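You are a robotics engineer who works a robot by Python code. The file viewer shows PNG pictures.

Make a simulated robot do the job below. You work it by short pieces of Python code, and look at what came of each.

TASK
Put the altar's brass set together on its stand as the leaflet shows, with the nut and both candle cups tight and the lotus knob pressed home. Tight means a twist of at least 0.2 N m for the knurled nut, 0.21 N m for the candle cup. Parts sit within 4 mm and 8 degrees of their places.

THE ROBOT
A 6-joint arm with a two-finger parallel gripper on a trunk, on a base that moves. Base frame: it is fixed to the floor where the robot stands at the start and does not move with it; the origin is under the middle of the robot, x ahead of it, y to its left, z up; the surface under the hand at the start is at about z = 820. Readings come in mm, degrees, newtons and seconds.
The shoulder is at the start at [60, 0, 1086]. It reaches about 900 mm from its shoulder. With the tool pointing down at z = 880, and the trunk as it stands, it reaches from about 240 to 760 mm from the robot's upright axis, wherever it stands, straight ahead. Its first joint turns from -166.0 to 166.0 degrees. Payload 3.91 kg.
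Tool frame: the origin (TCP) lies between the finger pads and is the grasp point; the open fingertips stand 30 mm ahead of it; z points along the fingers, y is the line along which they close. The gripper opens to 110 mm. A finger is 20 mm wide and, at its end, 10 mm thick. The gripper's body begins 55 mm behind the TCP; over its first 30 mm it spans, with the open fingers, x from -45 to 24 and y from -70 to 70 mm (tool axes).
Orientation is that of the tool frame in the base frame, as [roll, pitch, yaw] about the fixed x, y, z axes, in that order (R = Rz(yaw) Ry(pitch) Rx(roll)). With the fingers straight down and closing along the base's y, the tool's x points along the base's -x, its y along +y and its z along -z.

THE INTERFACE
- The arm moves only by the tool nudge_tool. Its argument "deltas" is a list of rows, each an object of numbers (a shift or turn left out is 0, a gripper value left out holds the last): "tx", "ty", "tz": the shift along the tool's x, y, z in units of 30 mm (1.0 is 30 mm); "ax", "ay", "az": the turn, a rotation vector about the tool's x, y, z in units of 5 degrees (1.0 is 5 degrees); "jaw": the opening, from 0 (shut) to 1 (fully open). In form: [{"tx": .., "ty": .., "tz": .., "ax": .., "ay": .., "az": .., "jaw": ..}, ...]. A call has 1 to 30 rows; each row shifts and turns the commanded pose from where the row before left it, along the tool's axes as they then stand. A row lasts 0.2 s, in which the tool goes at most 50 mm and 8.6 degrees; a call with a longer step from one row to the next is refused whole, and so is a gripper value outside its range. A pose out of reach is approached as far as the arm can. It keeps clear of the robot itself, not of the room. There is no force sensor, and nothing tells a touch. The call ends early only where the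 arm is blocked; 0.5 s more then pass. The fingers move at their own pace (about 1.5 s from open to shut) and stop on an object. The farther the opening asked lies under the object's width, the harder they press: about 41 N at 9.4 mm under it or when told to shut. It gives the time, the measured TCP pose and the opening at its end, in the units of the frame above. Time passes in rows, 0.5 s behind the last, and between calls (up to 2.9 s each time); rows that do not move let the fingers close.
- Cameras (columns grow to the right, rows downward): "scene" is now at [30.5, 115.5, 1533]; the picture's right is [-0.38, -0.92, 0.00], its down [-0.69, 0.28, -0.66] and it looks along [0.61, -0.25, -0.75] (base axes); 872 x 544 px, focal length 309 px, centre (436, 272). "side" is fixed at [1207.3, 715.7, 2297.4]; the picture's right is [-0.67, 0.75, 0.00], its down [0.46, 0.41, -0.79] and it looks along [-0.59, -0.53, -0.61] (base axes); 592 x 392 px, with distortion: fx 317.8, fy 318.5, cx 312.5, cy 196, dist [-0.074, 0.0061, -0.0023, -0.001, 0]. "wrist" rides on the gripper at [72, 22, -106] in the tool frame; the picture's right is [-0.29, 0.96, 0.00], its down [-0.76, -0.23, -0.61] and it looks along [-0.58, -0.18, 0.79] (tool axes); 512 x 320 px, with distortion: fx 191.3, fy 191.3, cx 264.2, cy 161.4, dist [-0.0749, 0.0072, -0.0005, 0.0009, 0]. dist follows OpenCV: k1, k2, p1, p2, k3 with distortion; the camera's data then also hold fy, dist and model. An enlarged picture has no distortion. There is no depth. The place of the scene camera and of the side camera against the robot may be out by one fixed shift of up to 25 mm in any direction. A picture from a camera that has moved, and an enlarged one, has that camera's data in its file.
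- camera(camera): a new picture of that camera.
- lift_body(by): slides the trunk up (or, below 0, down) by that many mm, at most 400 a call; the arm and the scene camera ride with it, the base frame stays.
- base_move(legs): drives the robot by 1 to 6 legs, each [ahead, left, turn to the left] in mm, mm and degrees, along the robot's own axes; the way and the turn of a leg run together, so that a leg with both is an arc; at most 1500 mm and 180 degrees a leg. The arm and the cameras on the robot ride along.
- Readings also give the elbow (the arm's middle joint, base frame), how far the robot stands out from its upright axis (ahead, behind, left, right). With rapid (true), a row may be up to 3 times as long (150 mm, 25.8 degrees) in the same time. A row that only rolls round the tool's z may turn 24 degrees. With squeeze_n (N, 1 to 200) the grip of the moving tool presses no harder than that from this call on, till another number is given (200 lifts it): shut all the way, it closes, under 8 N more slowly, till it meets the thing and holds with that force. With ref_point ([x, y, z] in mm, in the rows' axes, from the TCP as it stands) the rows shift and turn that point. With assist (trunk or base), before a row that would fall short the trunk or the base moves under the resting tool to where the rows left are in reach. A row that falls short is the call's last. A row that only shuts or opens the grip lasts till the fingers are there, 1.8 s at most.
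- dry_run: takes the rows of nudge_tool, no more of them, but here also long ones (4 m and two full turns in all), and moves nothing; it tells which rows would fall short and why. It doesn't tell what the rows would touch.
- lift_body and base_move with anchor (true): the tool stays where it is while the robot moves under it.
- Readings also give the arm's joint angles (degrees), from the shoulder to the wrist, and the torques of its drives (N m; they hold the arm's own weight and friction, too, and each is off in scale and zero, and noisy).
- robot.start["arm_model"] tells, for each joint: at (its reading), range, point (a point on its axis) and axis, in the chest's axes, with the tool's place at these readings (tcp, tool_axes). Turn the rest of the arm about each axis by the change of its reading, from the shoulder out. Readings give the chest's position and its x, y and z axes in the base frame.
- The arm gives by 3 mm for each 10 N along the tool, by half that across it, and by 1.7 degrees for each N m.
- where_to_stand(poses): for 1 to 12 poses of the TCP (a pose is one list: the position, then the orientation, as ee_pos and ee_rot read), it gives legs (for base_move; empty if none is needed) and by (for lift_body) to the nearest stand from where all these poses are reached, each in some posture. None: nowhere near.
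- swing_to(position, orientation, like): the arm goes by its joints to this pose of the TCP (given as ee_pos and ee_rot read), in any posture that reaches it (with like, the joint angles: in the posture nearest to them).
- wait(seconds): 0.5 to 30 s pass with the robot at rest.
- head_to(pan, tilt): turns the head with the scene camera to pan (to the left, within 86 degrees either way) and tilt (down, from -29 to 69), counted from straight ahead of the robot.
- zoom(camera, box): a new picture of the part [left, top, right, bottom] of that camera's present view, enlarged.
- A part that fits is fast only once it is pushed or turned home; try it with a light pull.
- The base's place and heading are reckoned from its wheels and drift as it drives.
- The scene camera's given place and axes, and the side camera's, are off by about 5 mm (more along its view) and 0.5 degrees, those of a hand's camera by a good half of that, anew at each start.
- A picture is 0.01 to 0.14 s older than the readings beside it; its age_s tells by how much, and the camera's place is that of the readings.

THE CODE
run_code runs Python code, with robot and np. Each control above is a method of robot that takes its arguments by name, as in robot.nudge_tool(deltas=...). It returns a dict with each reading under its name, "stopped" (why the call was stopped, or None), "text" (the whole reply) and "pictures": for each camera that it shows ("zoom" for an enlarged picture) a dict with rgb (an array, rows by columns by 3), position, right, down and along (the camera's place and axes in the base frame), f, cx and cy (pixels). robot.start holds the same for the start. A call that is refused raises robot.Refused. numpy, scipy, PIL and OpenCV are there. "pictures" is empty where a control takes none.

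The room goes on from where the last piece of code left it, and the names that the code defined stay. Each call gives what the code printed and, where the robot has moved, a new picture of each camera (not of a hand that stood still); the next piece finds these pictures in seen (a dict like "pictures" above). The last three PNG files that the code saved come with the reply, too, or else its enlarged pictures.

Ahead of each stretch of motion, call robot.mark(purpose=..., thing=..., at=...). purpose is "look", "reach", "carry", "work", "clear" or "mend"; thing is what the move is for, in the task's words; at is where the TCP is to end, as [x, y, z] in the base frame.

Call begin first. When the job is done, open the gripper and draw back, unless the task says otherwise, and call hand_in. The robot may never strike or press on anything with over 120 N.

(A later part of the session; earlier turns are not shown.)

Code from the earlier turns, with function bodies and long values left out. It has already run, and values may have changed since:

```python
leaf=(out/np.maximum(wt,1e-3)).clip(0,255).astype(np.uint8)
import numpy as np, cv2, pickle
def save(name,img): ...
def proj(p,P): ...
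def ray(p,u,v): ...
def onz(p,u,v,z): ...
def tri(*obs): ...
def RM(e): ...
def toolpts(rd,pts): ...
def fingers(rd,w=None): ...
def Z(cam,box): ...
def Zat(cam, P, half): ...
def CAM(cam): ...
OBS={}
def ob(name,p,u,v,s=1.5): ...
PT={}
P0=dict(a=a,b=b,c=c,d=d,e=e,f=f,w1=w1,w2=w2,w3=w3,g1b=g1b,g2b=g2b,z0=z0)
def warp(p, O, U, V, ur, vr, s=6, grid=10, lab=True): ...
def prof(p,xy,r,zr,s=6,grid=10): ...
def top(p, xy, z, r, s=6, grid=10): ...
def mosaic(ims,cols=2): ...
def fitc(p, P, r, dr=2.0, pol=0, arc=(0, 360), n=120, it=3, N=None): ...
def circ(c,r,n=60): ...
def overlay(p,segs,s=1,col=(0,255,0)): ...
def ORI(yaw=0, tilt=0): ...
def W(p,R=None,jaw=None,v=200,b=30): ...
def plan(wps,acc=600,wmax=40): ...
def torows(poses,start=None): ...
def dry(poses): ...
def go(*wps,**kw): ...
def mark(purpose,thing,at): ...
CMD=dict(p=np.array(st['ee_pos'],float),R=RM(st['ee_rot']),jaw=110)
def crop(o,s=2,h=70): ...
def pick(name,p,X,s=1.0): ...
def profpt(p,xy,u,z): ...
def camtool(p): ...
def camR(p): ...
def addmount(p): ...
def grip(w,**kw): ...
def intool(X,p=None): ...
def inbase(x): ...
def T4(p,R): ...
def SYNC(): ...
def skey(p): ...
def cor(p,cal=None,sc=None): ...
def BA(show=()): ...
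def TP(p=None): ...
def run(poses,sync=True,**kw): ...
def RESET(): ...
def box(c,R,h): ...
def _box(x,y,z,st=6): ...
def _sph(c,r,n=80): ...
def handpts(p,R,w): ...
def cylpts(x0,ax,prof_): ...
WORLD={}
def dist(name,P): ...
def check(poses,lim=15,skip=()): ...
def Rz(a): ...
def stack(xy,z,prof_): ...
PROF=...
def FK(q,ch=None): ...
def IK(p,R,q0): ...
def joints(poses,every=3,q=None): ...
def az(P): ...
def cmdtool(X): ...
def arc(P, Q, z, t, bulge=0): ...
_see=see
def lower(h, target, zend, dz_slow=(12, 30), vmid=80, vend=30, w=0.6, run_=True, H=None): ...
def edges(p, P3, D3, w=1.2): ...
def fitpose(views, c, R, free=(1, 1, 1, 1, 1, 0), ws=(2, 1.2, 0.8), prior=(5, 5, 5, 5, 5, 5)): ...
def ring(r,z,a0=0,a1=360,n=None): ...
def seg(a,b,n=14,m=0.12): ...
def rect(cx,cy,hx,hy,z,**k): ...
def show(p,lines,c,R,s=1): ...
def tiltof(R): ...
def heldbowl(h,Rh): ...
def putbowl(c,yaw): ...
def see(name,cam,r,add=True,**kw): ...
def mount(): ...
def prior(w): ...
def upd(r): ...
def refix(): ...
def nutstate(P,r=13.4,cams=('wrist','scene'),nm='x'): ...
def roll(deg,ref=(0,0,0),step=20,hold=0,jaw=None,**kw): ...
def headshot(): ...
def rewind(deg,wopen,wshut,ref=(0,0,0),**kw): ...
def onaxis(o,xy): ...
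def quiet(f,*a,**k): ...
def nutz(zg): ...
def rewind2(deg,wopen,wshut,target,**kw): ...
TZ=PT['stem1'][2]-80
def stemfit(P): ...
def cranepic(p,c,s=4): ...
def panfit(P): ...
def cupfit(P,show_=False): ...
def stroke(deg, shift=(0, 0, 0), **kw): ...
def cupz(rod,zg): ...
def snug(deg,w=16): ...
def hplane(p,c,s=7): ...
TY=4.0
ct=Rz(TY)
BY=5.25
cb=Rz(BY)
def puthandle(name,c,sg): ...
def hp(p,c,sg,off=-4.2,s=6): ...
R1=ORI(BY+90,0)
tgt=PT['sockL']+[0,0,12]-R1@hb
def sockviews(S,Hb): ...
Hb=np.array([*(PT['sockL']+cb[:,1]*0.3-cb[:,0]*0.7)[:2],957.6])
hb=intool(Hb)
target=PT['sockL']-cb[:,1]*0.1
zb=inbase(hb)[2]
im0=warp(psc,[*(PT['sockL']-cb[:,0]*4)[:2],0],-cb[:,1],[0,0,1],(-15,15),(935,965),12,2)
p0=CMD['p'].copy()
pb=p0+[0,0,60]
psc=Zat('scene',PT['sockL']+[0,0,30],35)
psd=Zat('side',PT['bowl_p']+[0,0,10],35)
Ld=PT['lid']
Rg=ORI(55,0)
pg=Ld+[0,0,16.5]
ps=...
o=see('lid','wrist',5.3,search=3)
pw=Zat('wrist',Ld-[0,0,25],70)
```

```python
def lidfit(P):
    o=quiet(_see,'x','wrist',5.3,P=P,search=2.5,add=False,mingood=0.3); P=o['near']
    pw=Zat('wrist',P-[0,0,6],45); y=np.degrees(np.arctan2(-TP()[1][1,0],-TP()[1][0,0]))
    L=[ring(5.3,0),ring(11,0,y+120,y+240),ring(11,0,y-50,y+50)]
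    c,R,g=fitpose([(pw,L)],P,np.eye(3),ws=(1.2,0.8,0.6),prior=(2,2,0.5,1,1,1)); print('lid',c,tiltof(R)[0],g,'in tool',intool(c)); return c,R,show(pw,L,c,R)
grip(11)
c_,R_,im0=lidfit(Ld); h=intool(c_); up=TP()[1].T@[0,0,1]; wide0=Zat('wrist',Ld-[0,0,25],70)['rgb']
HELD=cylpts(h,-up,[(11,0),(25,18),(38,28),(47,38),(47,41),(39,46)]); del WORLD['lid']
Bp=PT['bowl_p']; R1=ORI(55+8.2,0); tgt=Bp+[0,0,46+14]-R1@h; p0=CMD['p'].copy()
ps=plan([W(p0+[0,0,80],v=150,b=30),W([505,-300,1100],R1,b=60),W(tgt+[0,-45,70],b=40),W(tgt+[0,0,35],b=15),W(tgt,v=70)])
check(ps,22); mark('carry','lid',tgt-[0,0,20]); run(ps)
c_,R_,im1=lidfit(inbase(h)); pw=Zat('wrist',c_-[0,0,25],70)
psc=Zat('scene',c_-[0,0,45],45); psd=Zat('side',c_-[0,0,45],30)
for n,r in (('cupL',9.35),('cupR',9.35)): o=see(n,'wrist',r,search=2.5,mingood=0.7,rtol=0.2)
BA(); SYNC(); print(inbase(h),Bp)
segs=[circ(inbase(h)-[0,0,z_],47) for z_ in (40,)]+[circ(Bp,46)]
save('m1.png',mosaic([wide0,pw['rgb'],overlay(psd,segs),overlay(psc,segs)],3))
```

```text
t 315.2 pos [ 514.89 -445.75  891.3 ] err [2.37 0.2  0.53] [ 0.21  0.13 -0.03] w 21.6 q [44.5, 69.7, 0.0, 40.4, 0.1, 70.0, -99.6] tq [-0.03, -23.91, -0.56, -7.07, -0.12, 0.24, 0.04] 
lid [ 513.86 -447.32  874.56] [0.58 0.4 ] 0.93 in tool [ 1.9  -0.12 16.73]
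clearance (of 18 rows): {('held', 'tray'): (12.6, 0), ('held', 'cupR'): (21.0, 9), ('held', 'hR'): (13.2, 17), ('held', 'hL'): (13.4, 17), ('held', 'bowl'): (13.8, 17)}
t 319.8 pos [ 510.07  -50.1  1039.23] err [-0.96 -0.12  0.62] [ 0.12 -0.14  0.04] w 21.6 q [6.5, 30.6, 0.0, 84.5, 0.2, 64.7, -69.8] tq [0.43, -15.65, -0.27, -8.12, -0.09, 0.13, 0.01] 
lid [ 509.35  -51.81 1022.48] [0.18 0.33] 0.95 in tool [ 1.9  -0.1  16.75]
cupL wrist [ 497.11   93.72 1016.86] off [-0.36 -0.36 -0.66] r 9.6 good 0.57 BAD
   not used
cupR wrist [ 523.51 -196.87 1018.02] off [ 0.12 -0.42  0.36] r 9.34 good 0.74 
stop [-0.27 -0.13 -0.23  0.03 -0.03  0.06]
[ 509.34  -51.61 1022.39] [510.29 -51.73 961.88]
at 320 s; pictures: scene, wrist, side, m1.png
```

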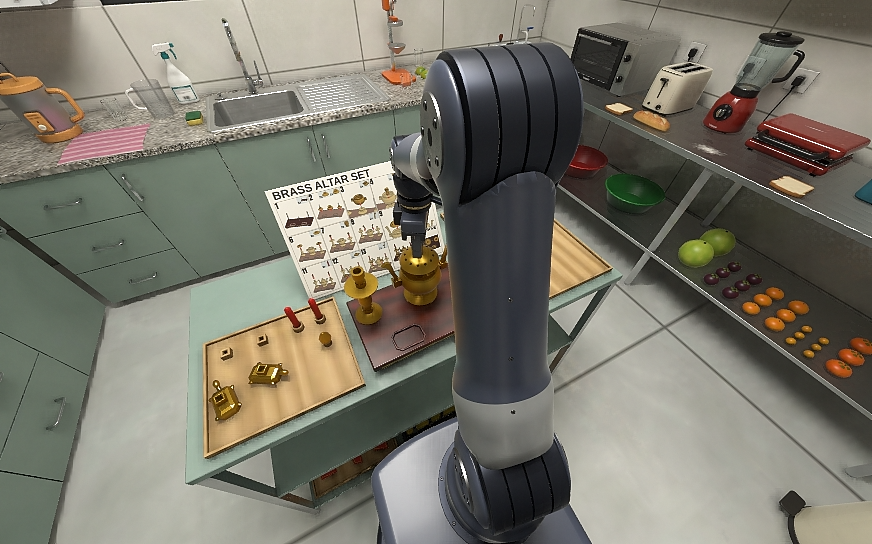

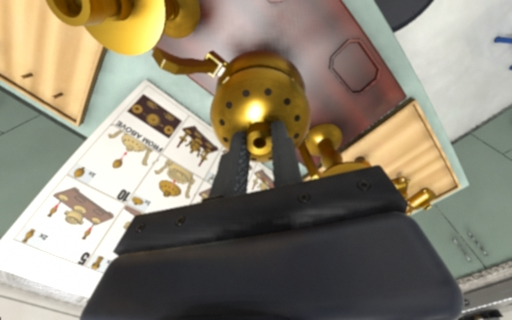

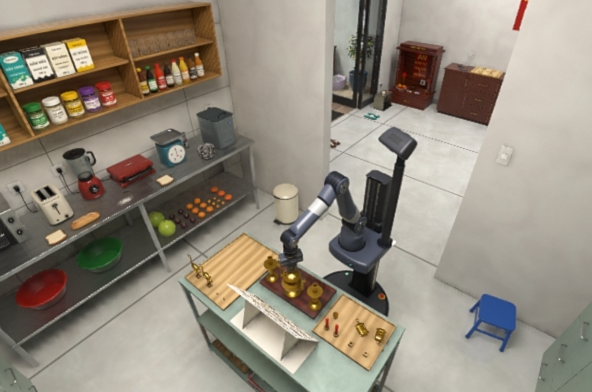

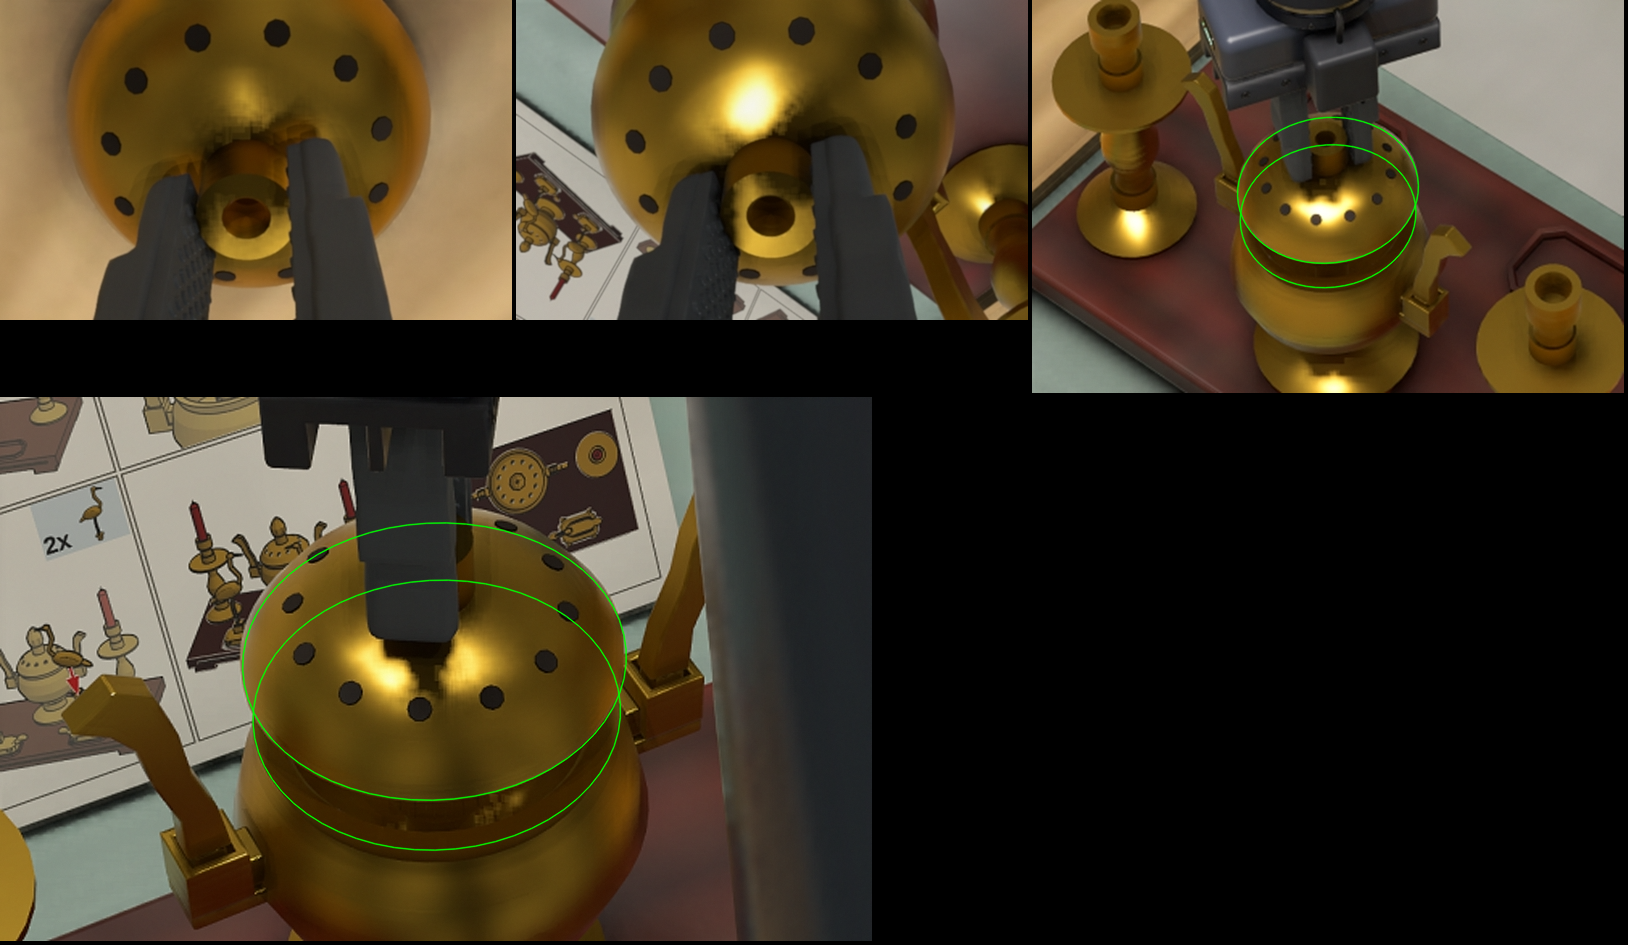

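```python
ps=lower(h,Bp,Bp[2]+40-1.0,dz_slow=(9,24),w=0.8,vend=20)
c_,R_,im1=lidfit(inbase(h)); assert c_[2]<1003.3
HELD=None; PROF['lid2']=[(47,0,6),(41,6,14),(30,14,22),(20,22,25),(11,25,40)]; WORLD['lid']=stack(Bp,Bp[2],PROF['lid2'])
p0=CMD['p'].copy(); pb=p0+[0,0,36]
mark('clear','lid',pb); grip(40); go(W(pb,v=120))
PT['lid_p']=Bp+[0,0,40]
for cam in ('wrist','scene','side'): o=see('lid_p',cam,5.3,search=2.5,rtol=0.25)
BA(['lid_p']); SYNC()
psc=Zat('scene',Bp+[0,0,10],45); pw=Zat('wrist',PT['lid_p'],42)
kz=Zat('scene',PT['knob']-[0,0,20],25)
save('m1.png',mosaic([overlay(psc,[circ(Bp,47)]),pw['rgb'],prof(kz,PT['knob'],20,(810,885),6,5),prof(P0['knob_w'],PT['knob'],20,(810,885),6,5),cv2.resize(leaf[700:830,2380:2560],None,fx=3,fy=3,interpolation=cv2.INTER_CUBIC)],3))
```

```text
shift [ 0.77 -0.09  0.  ] down 21.067780780856538
clearance (of 5 rows): {('held', 'bowl'): (-7.0, 4)}
t 321.1 pos [ 511.01  -50.51 1019.1 ] err [-0.73 -0.39  1.5 ] [ 0.24  0.04 -0.05] w 21.6 q [6.5, 32.6, 0.0, 85.4, 0.3, 62.0, -69.9] tq [0.56, -14.61, -0.48, -6.21, -0.29, -0.28, 0.0] 
lid [ 510.21  -52.16 1002.37] [0.52 0.29] 0.94 in tool [ 1.89 -0.07 16.73]
t 321.7 pos [ 510.74  -49.88 1017.13] err [-1.    0.24 -0.48] [ 0.19  0.22 -0.03] w 39.7 q [6.5, 32.8, 0.0, 85.5, 0.2, 61.8, -69.8] tq [-0.23, -15.37, -0.51, -6.26, -0.12, 0.04, 0.13] 
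t 322.7 pos [ 513.35  -50.34 1054.06] err [ 1.6  -0.23  0.45] [ 0.17  0.1  -0.09] w 39.7 q [6.5, 30.0, 0.0, 82.5, 0.2, 67.5, -69.8] tq [0.19, -14.27, -0.27, -7.47, -0.05, 0.19, 0.06] 
lid_p wrist [ 511.31  -52.13 1002.1 ] off [ 1.03 -0.4   0.22] r 5.3 good 1.0 
lid_p scene [ 509.79  -50.85 1001.13] off [-0.5   0.88 -0.75] r 5.36 good 0.57 BAD
   not used
lid_p side [ 510.36  -51.64 1001.78] off [ 0.08  0.09 -0.1 ] r 5.18 good 0.95 
lid_p [ 510.89  -51.72 1002.13] sd [0.41 0.42 0.75] 
stop [-0.56  0.37  0.01  0.04  0.07  0.01]
at 323 s; pictures: scene, wrist, side, m1.png
```

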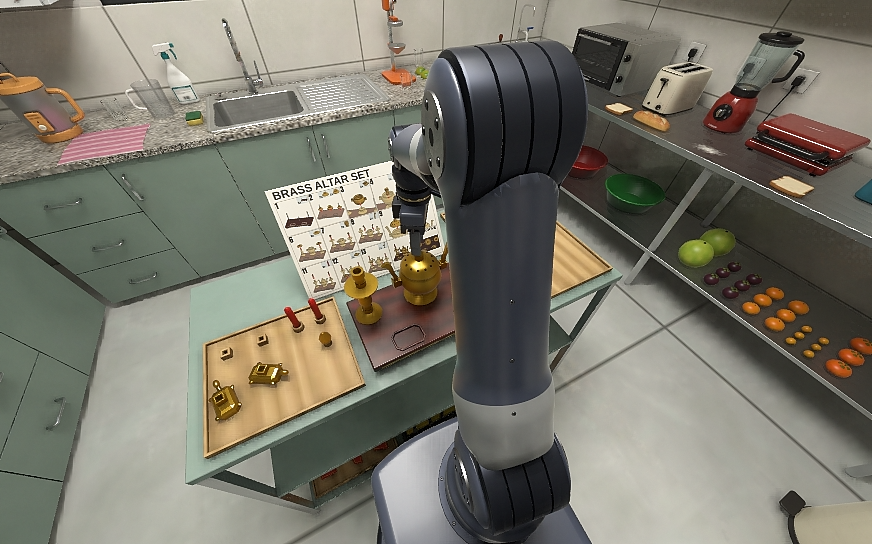

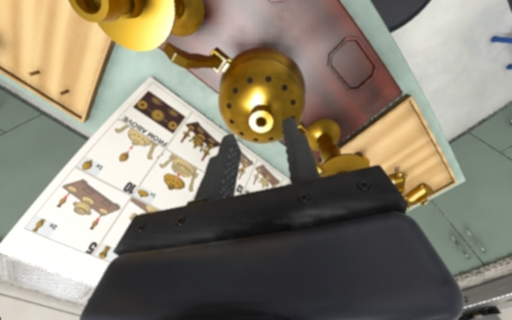

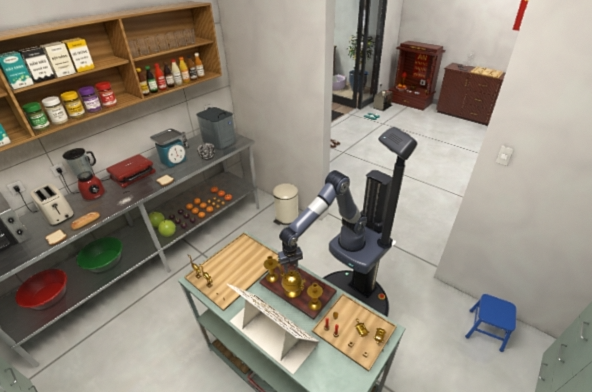

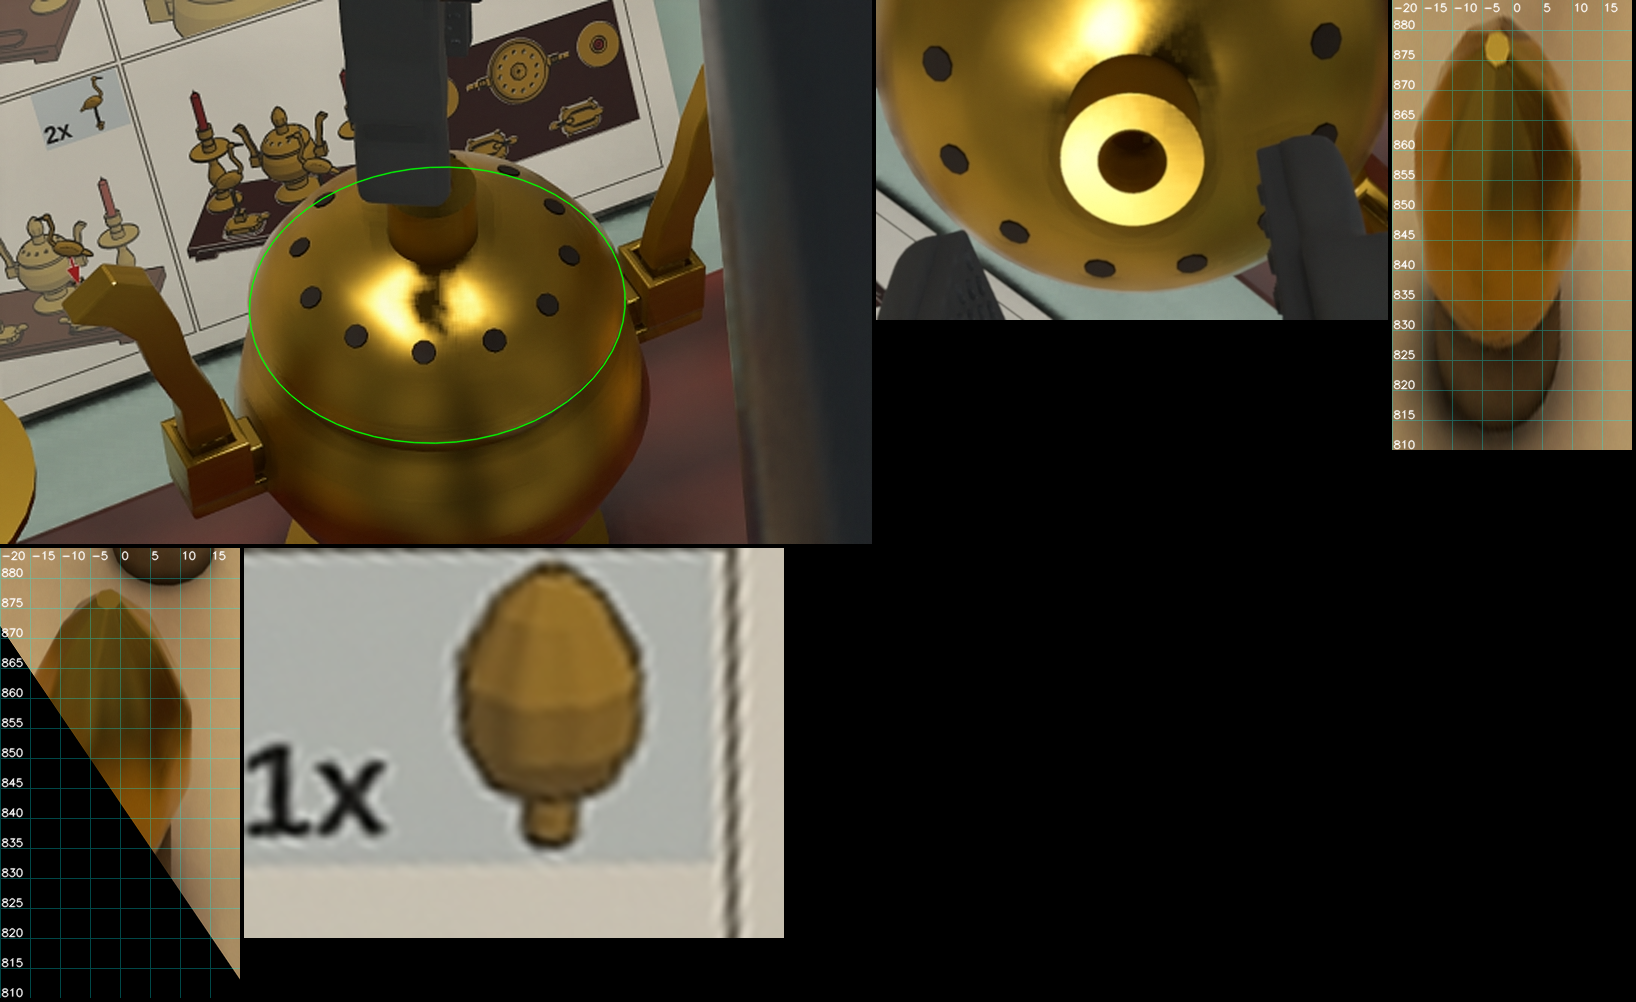

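```python
K0=PT['knob'].copy(); OBS['knob']=[]
pick('knob',kz,profpt(kz,K0,-2.6,876.9),1.5); pick('knob',P0['knob_w'],profpt(P0['knob_w'],K0,-2.0,876.4),1.5)
Kt=tri(*[(cor(p),u,v) for p,u,v,s in OBS['knob']]); print(Kt); PT['knob']=Kt[0]
o=fitc(P0['left_w1'],PT['knob'],1.9,1.5); print(o)
if o['good']>0.6: ob('knob',P0['left_w1'],*o['uv'],1)
BA(['knob']); K=PT['knob']
save('m1.png',mosaic([top(P0['left_w1'],K,857,20,12,5),top(kz,K,857,20,12,5),top(P0['knob_w'],K,857,20,12,5)],3))
```

```text
(array([471.68, 209.05, 875.24]), array([0.27, 0.27]))
{'c': array([471.36, 208.98, 875.24]), 'r': 2.05, 'good': 1.0, 'uv': array([262.36, 280.09])}
knob [471.3  208.82 875.63] sd [0.57 0.45 0.89] 
stop [-0.56  0.37  0.01  0.04  0.07  0.01]
at 323 s; pictures: m1.png
```

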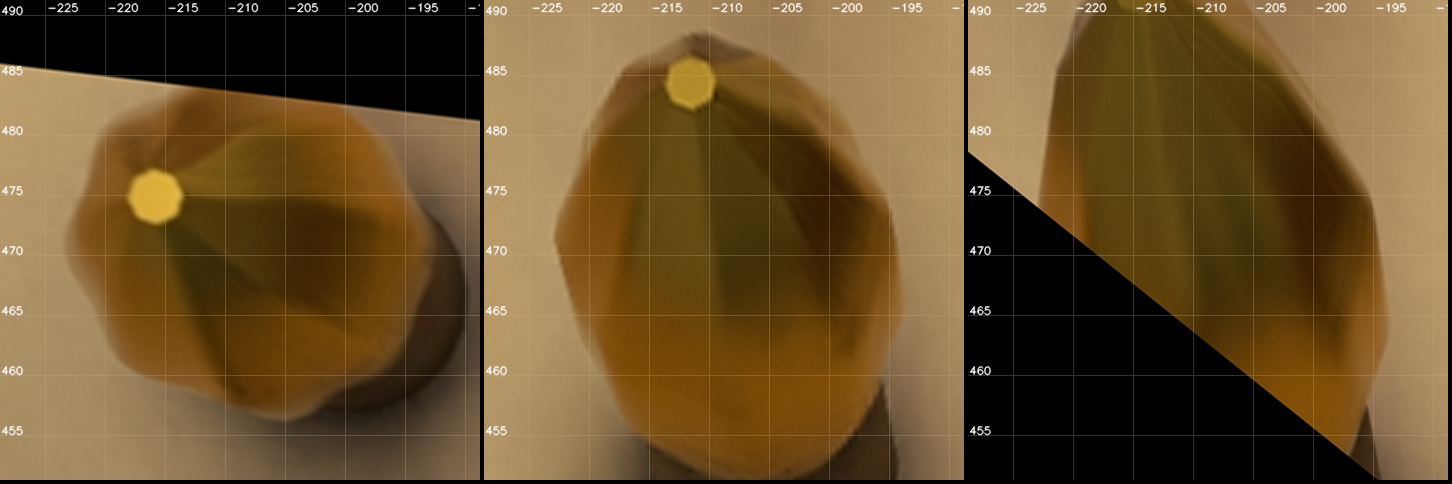

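```python
WORLD['knob']=stack(K,TZ,[(10.5,0,14),(14.3,14,38),(8,38,48)])
Rg=ORI(71.5,0); pg=np.array([K[0],K[1],875.5])
ps=plan([W(pb+[-25,20,28],b=20),W([440,120,1075],Rg,b=45),W(pg+[-12,-5,110],Rg,44,b=40),W(pg+[0,0,45],v=150,b=15),W(pg,v=60)])
check(ps,22); mark('reach','lotus knob',pg); run(ps)
o=see('knob','wrist',2,search=3); print(intool(o['near'])); assert np.linalg.norm(intool(o['near'])[:2])<3
im0=Zat('wrist',K-[0,0,20],45)['rgb']
grip(15)
o=see('x','wrist',2,P=K,search=3,add=False); tip=intool(onz(cor(o['p']),*o['uv'],K[2])); print(tip); im1=Zat('wrist',K-[0,0,20],45)['rgb']
up=TP()[1].T@[0,0,1]; hb=tip-up*46; hb[1]=0
HELD=cylpts(tip,-up,[(2,0),(14,20),(12,30),(4,35),(4,46)]); del WORLD['knob']
R1=Rg; tgt=PT['lid_p']+[0,0,11]-R1@hb; p0=CMD['p'].copy()
ps=plan([W(p0+[0,0,45],v=70,b=15),W([425,150,1010],b=50),W([450,30,1095],b=45),W(tgt+[-8,10,35],b=20),W(tgt+[0,0,14],b=10),W(tgt,v=50)])
check(ps,22); mark('carry','lotus knob',tgt-[0,0,22]); run(ps)
o=see('x','wrist',2,P=inbase(tip),search=3,add=False); print(intool(o['near']))
Hb=inbase(hb); print(Hb,PT['lid_p'])
pw=Zat('wrist',Hb+[0,0,10],45); psc=Zat('scene',Hb+[0,0,10],25); psd=Zat('side',Hb+[0,0,10],20)
save('m1.png',mosaic([im0,im1,pw['rgb'],prof(psc,PT['lid_p'],22,(985,1065),7,5),prof(psd,PT['lid_p'],22,(985,1065),7,5),prof(pw,PT['lid_p'],22,(985,1065),7,5)],3))
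```

```text
clearance (of 16 rows): {('finger', 'cupL'): (20.1, 6), ('finger', 'cand1'): (18.6, 15), ('finger', 'knob'): (7.8, 15), ('body', 'cand1'): (8.2, 15), ('finger', 'tray'): (18.7, 15)}
t 326.3 pos [470.78 208.12 874.25] err [-0.52 -0.7  -1.25] [ 0.1  -0.03 -0.19] w 43.2 q [-26.8, 48.8, 0.0, 88.6, 0.2, 42.5, -44.7] tq [0.37, -18.12, -0.34, -4.73, -0.06, 0.11, 0.01] 
knob wrist [470.91 208.61 875.33] off [-0.39 -0.21 -0.3 ] r 1.99 good 0.89 
[-0.51  0.03 -1.08]
t 327.1 pos [471.26 207.88 874.68] err [-0.05 -0.93 -0.78] [ 0.03 -0.01 -0.19] w 25.3 q [-26.7, 48.8, 0.0, 88.5, 0.1, 42.6, -44.7] tq [0.05, -17.49, -0.4, -4.63, -0.1, 0.22, 0.07] 
x wrist [471.53 208.21 875.37] off [ 0.23 -0.62 -0.26] r 2.0 good 0.88 
[-0.22 -0.09 -0.95]
clearance (of 16 rows): {('body', 'cand1'): (17.5, 0), ('held', 'tray'): (12.9, 0), ('finger', 'panL'): (21.1, 7), ('finger', 'cupL'): (21.9, 8), ('held', 'lid'): (11.3, 15)}
t 330.8 pos [ 511.33  -53.71 1056.81] err [ 0.5 -1.8 -1.4] [ 0.1   0.03 -0.19] w 25.3 q [6.9, 29.7, 0.0, 82.5, 0.1, 67.9, -78.3] tq [-0.69, -15.14, -0.21, -7.22, -0.11, 0.11, 0.08] 
x wrist [ 511.49  -53.52 1057.76] off [0.   0.02 0.01] r 2.0 good 0.81 
[-0.24 -0.09 -0.96]
[ 511.37  -53.44 1011.75] [ 510.89  -51.72 1002.15]
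at 331 s; pictures: scene, wrist, side, m1.png
```

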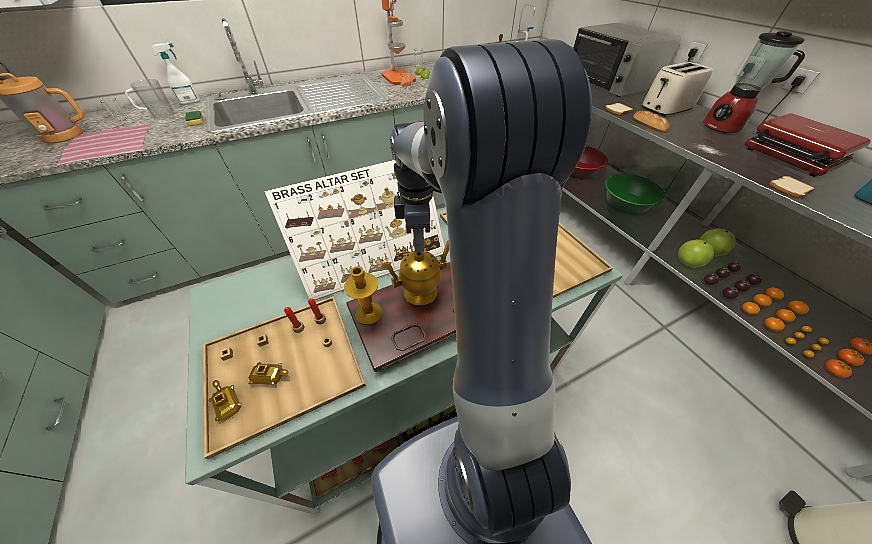

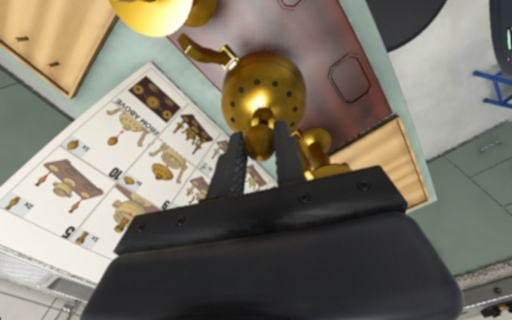

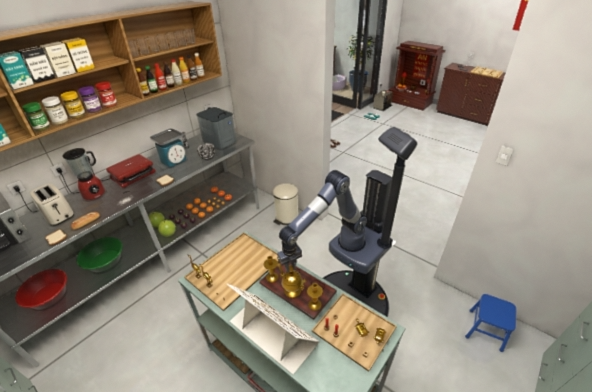

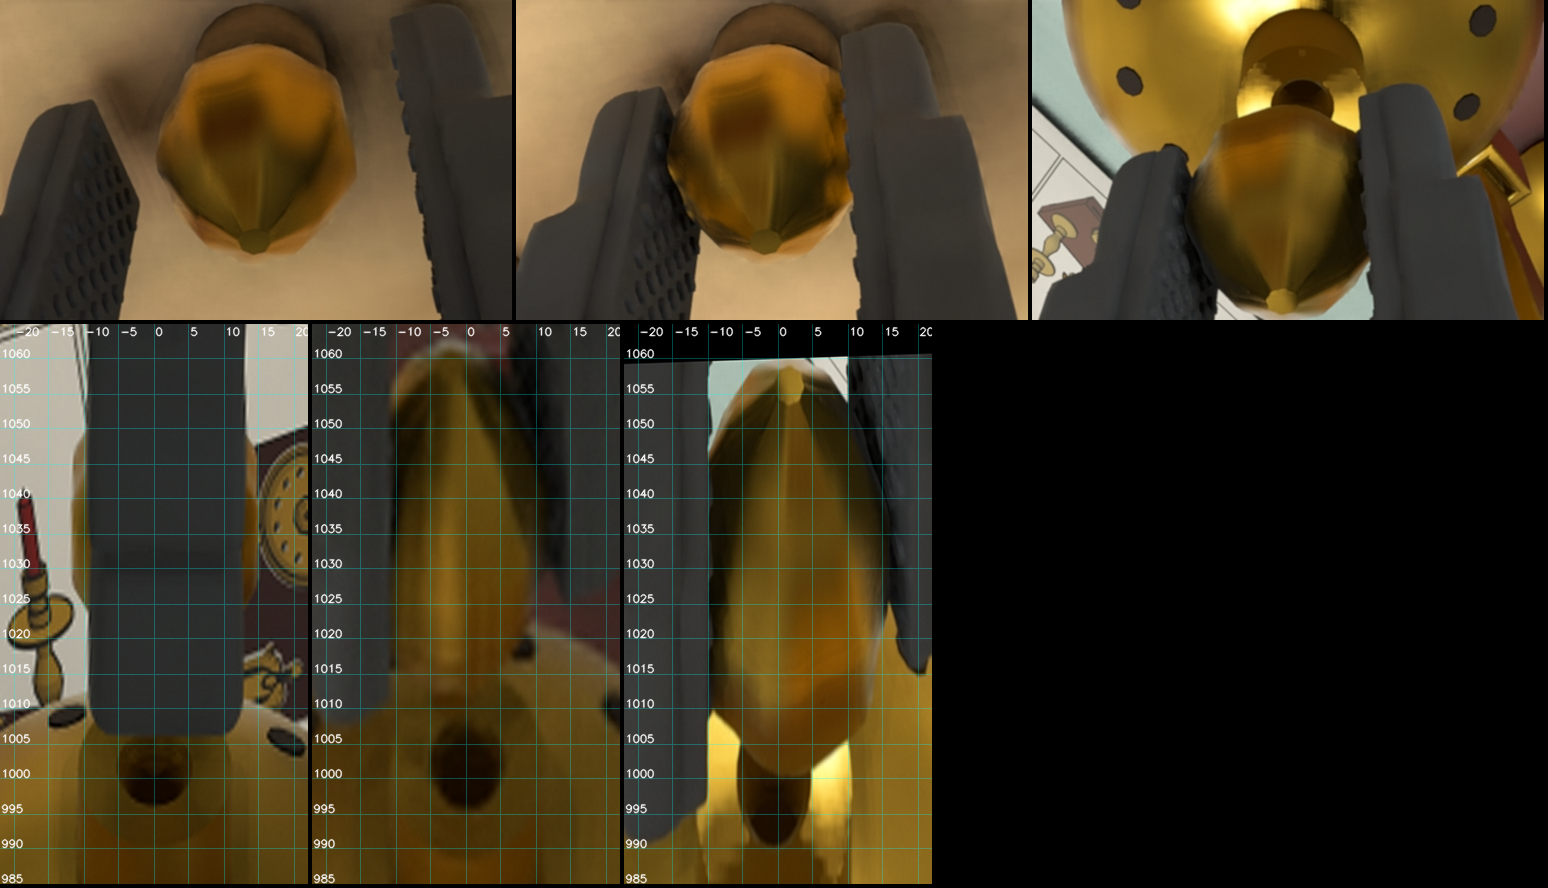

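```python
go(W(CMD['p']+[-0.7,1.6,-6.5],v=25))
def knobviews():
    Hb=inbase(hb); print('peg end',Hb,'hole',PT['lid_p'])
    pw=Zat('wrist',Hb+[0,0,14],48); psc=Zat('scene',Hb+[0,0,10],25); psd=Zat('side',Hb+[0,0,10],20)
    return [prof(p,PT['lid_p'],22,(975,1060),7,5) for p in (psc,psd,pw)]
save('m1.png',mosaic(knobviews(),3))
```

```text
t 331.5 pos [ 510.82  -51.19 1050.1 ] err [ 0.68 -0.84 -1.5 ] [-0.   -0.01 -0.1 ] w 25.3 q [6.6, 29.9, 0.0, 83.3, 0.1, 66.7, -78.0] tq [0.02, -14.94, -0.6, -7.03, -0.06, 0.15, 0.05] 
peg end [ 510.87  -51.   1005.05] hole [ 510.89  -51.72 1002.15]
at 332 s; pictures: scene, wrist, side, m1.png
```

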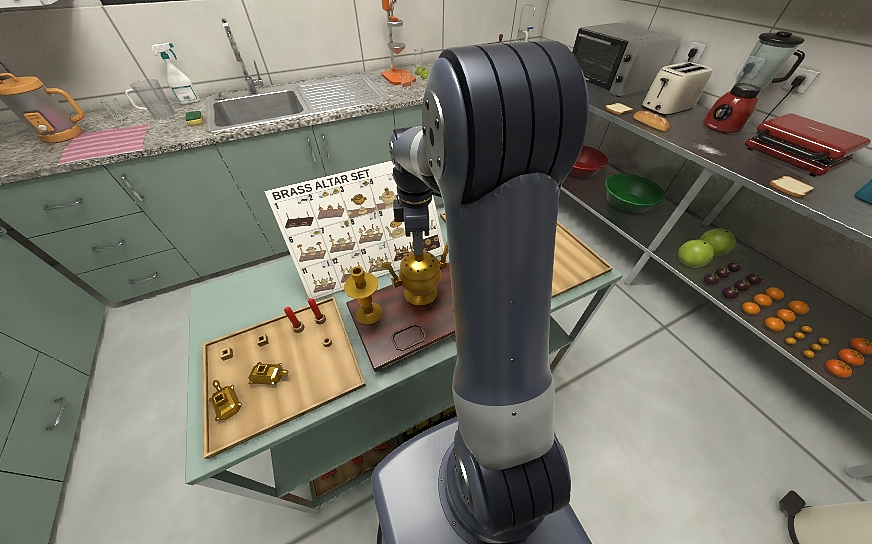

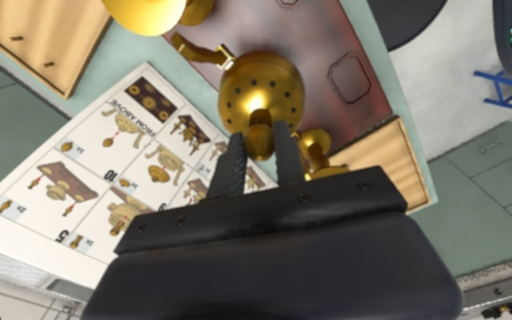

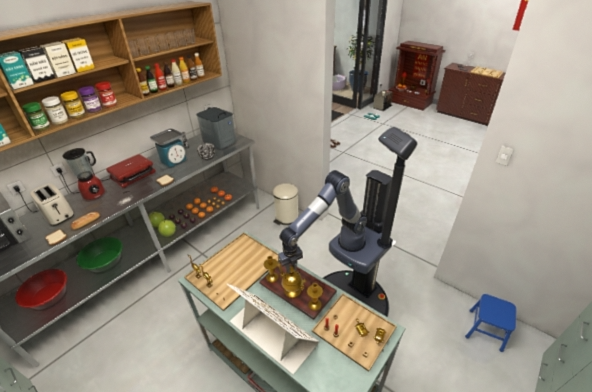

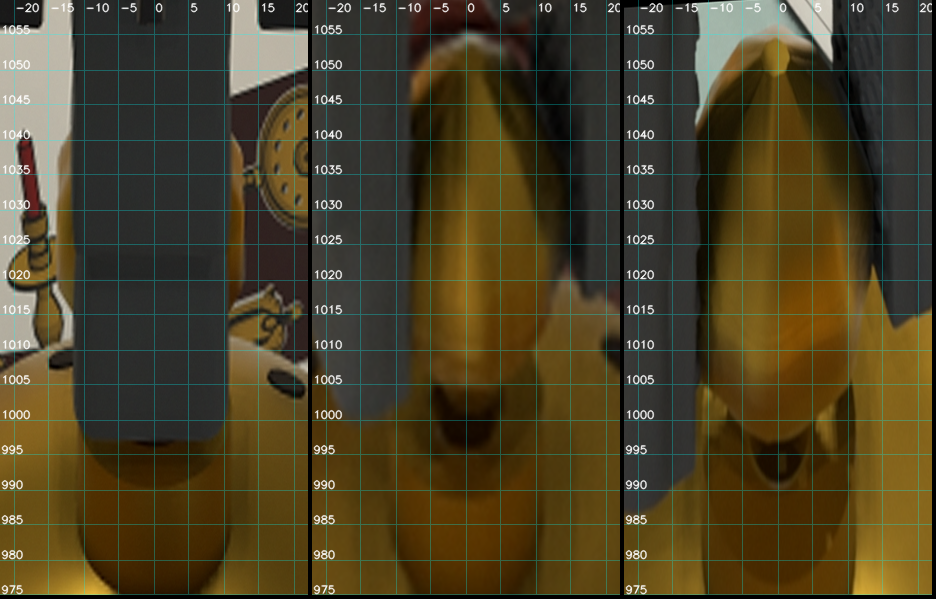

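```python
mark('work','lotus knob',CMD['p']+[0,-0.4,-15])
go(W(CMD['p']+[0,-0.4,-3],v=15,b=1),W(CMD['p']+[0,-0.4,-18],v=15),sync=False)
o=see('x','wrist',2,P=inbase(tip),search=3,add=False); print(intool(o['near']),tip)
save('m1.png',mosaic(knobviews(),3))
```

```text
t 333.1 pos [ 510.37  -51.04 1035.97] err [ 0.18 -0.28  2.47] [ 0.01 -0.11 -0.12] w 25.3 q [6.6, 31.1, 0.0, 84.5, 0.0, 64.4, -77.9] tq [0.34, -11.44, -0.63, -4.23, -0.02, 0.07, -0.01] 
x wrist [ 510.54  -50.85 1036.93] off [0.01 0.01 0.01] r 2.0 good 0.86 
[-0.24 -0.09 -0.96] [-0.22 -0.09 -0.95]
peg end [510.51 -50.84 990.92] hole [ 510.89  -51.72 1002.15]
at 333 s; pictures: scene, wrist, side, m1.png
```

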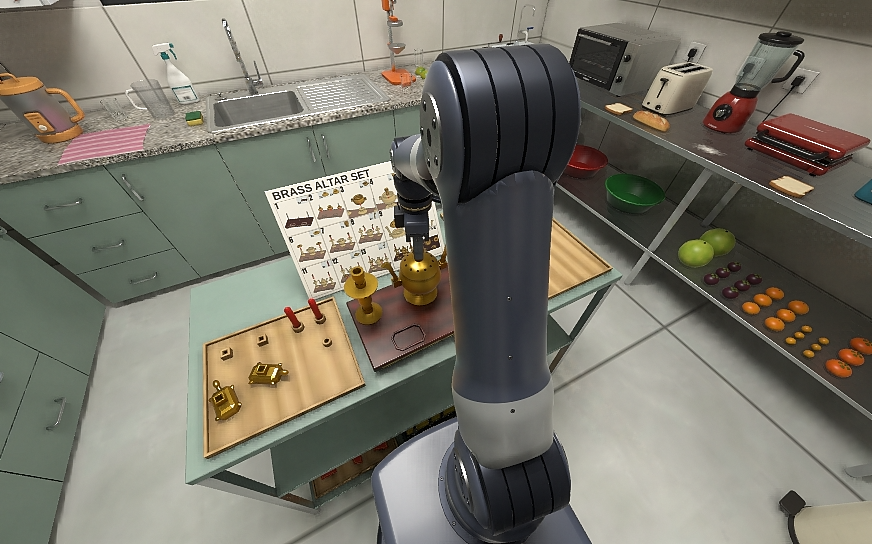

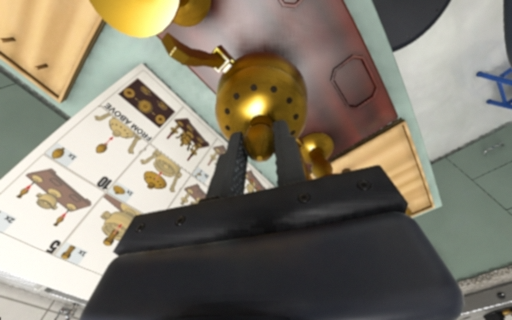

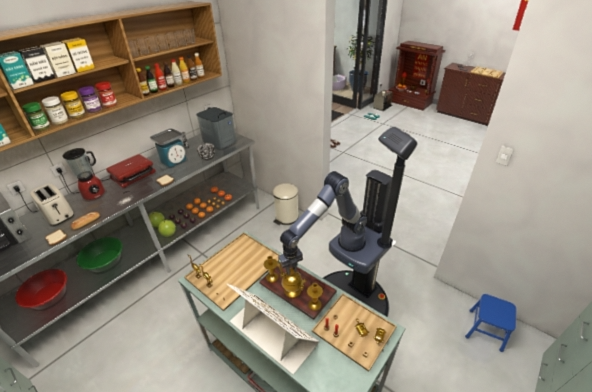

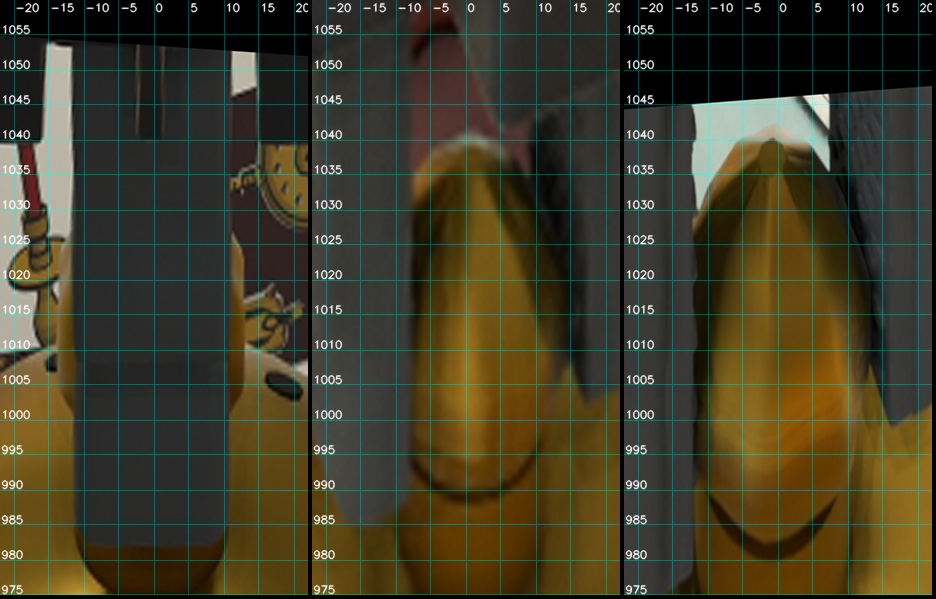

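```python
def knobgap():
    o=quiet(_see,'x','wrist',2,P=inbase(tip),search=3,add=False); s=Zat('side',PT['lid_p']+[0,0,15],20); print('tip',o['near'],'in tool',intool(o['near']))
knobgap(); v0=knobviews()
go(W(CMD['p']+[0,0,-7],v=15),sync=False)
knobgap(); v1=knobviews()
save('m1.png',mosaic(v0+v1,6))
```

```text
tip [ 510.54  -50.85 1036.93] in tool [-0.24 -0.09 -0.96]
peg end [510.51 -50.84 990.92] hole [ 510.89  -51.72 1002.15]
t 333.9 pos [ 510.57  -51.1  1036.13] err [ 0.38 -0.33  9.63] [-0.05 -0.33 -0.19] w 25.3 q [6.6, 31.1, 0.0, 84.5, 0.0, 64.1, -78.0] tq [-1.29, -4.28, -0.28, -1.39, 0.27, -0.25, 0.14] 
tip [ 510.81  -50.87 1037.14] in tool [-0.29 -0.16 -1.01]
peg end [510.87 -50.94 991.08] hole [ 510.89  -51.72 1002.15]
at 334 s; pictures: scene, wrist, side, m1.png
```

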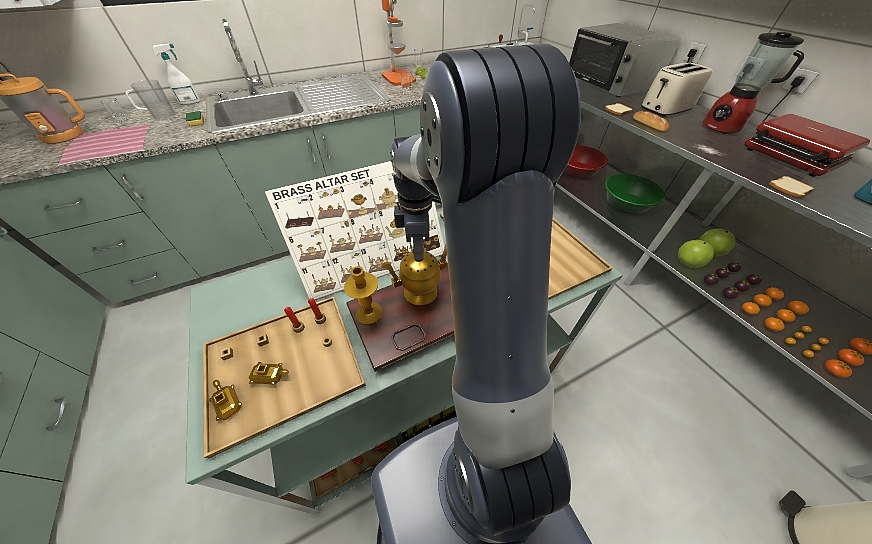

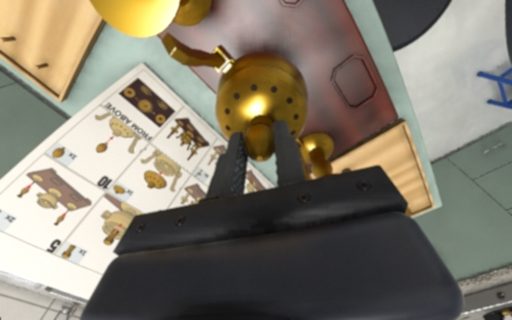

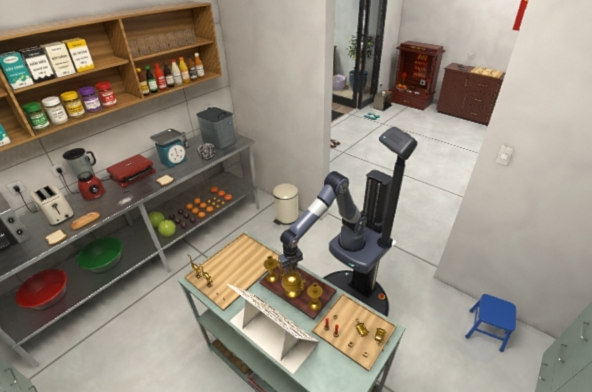

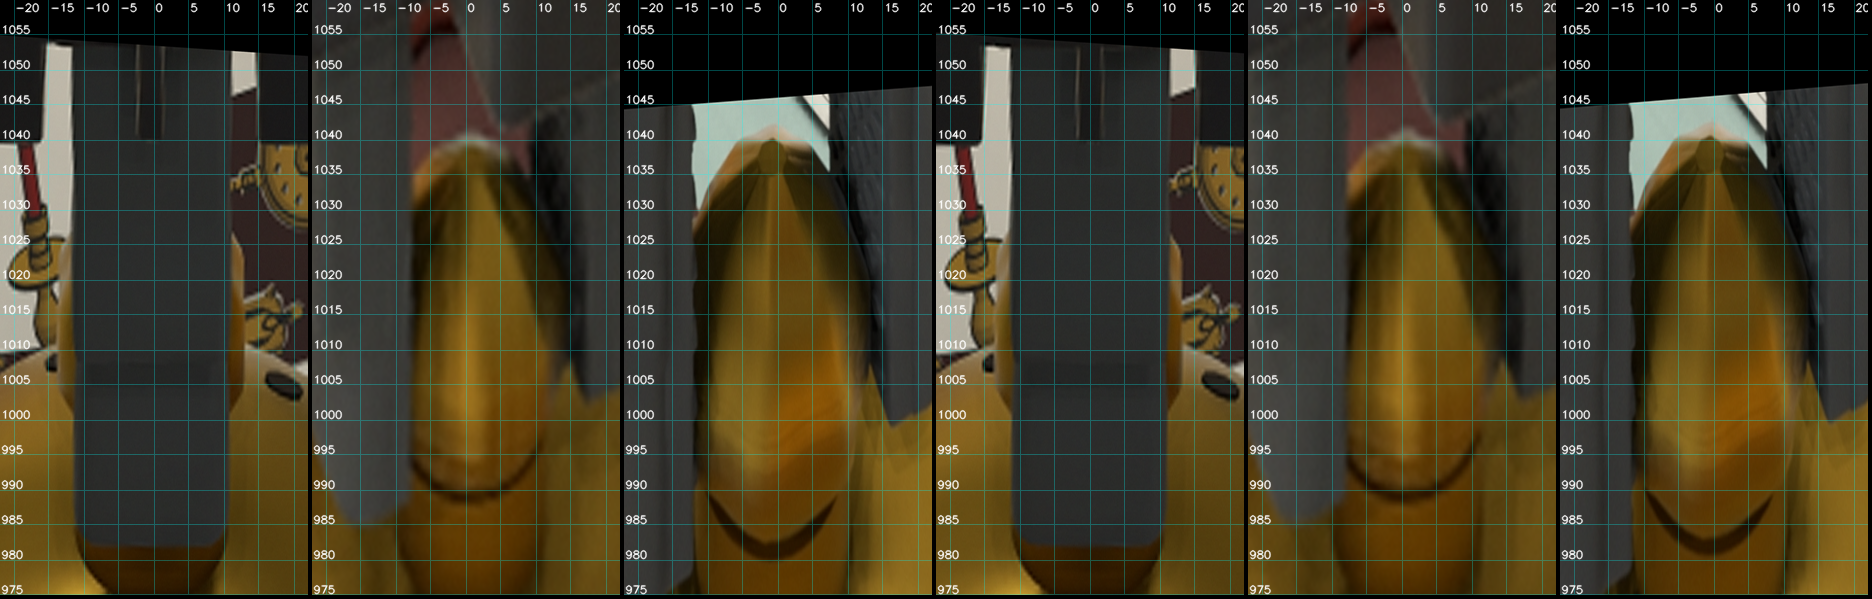

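```python
box=[395,240,445,290]; a0=Z('scene',box)
go(W(CMD['p']+[0,0,13.5],v=20),sync=False)
a1=Z('scene',box); knobgap(); v2=knobviews()
save('m1.png',mosaic([a0['rgb'][:,150:720],a1['rgb'][:,150:720]]+v2[1:],4))
```

```text
t 335.1 pos [ 510.54  -51.07 1038.78] err [ 0.34 -0.31 -1.22] [ 0.09  0.03 -0.12] w 25.3 q [6.6, 30.8, 0.0, 84.2, 0.1, 65.1, -78.0] tq [0.0, -16.18, -0.28, -8.35, -0.11, 0.13, 0.07] 
tip [ 510.84  -50.83 1039.83] in tool [-0.32 -0.21 -1.05]
peg end [510.56 -50.8  993.73] hole [ 510.89  -51.72 1002.15]
at 335 s; pictures: scene, wrist, side, m1.png
```

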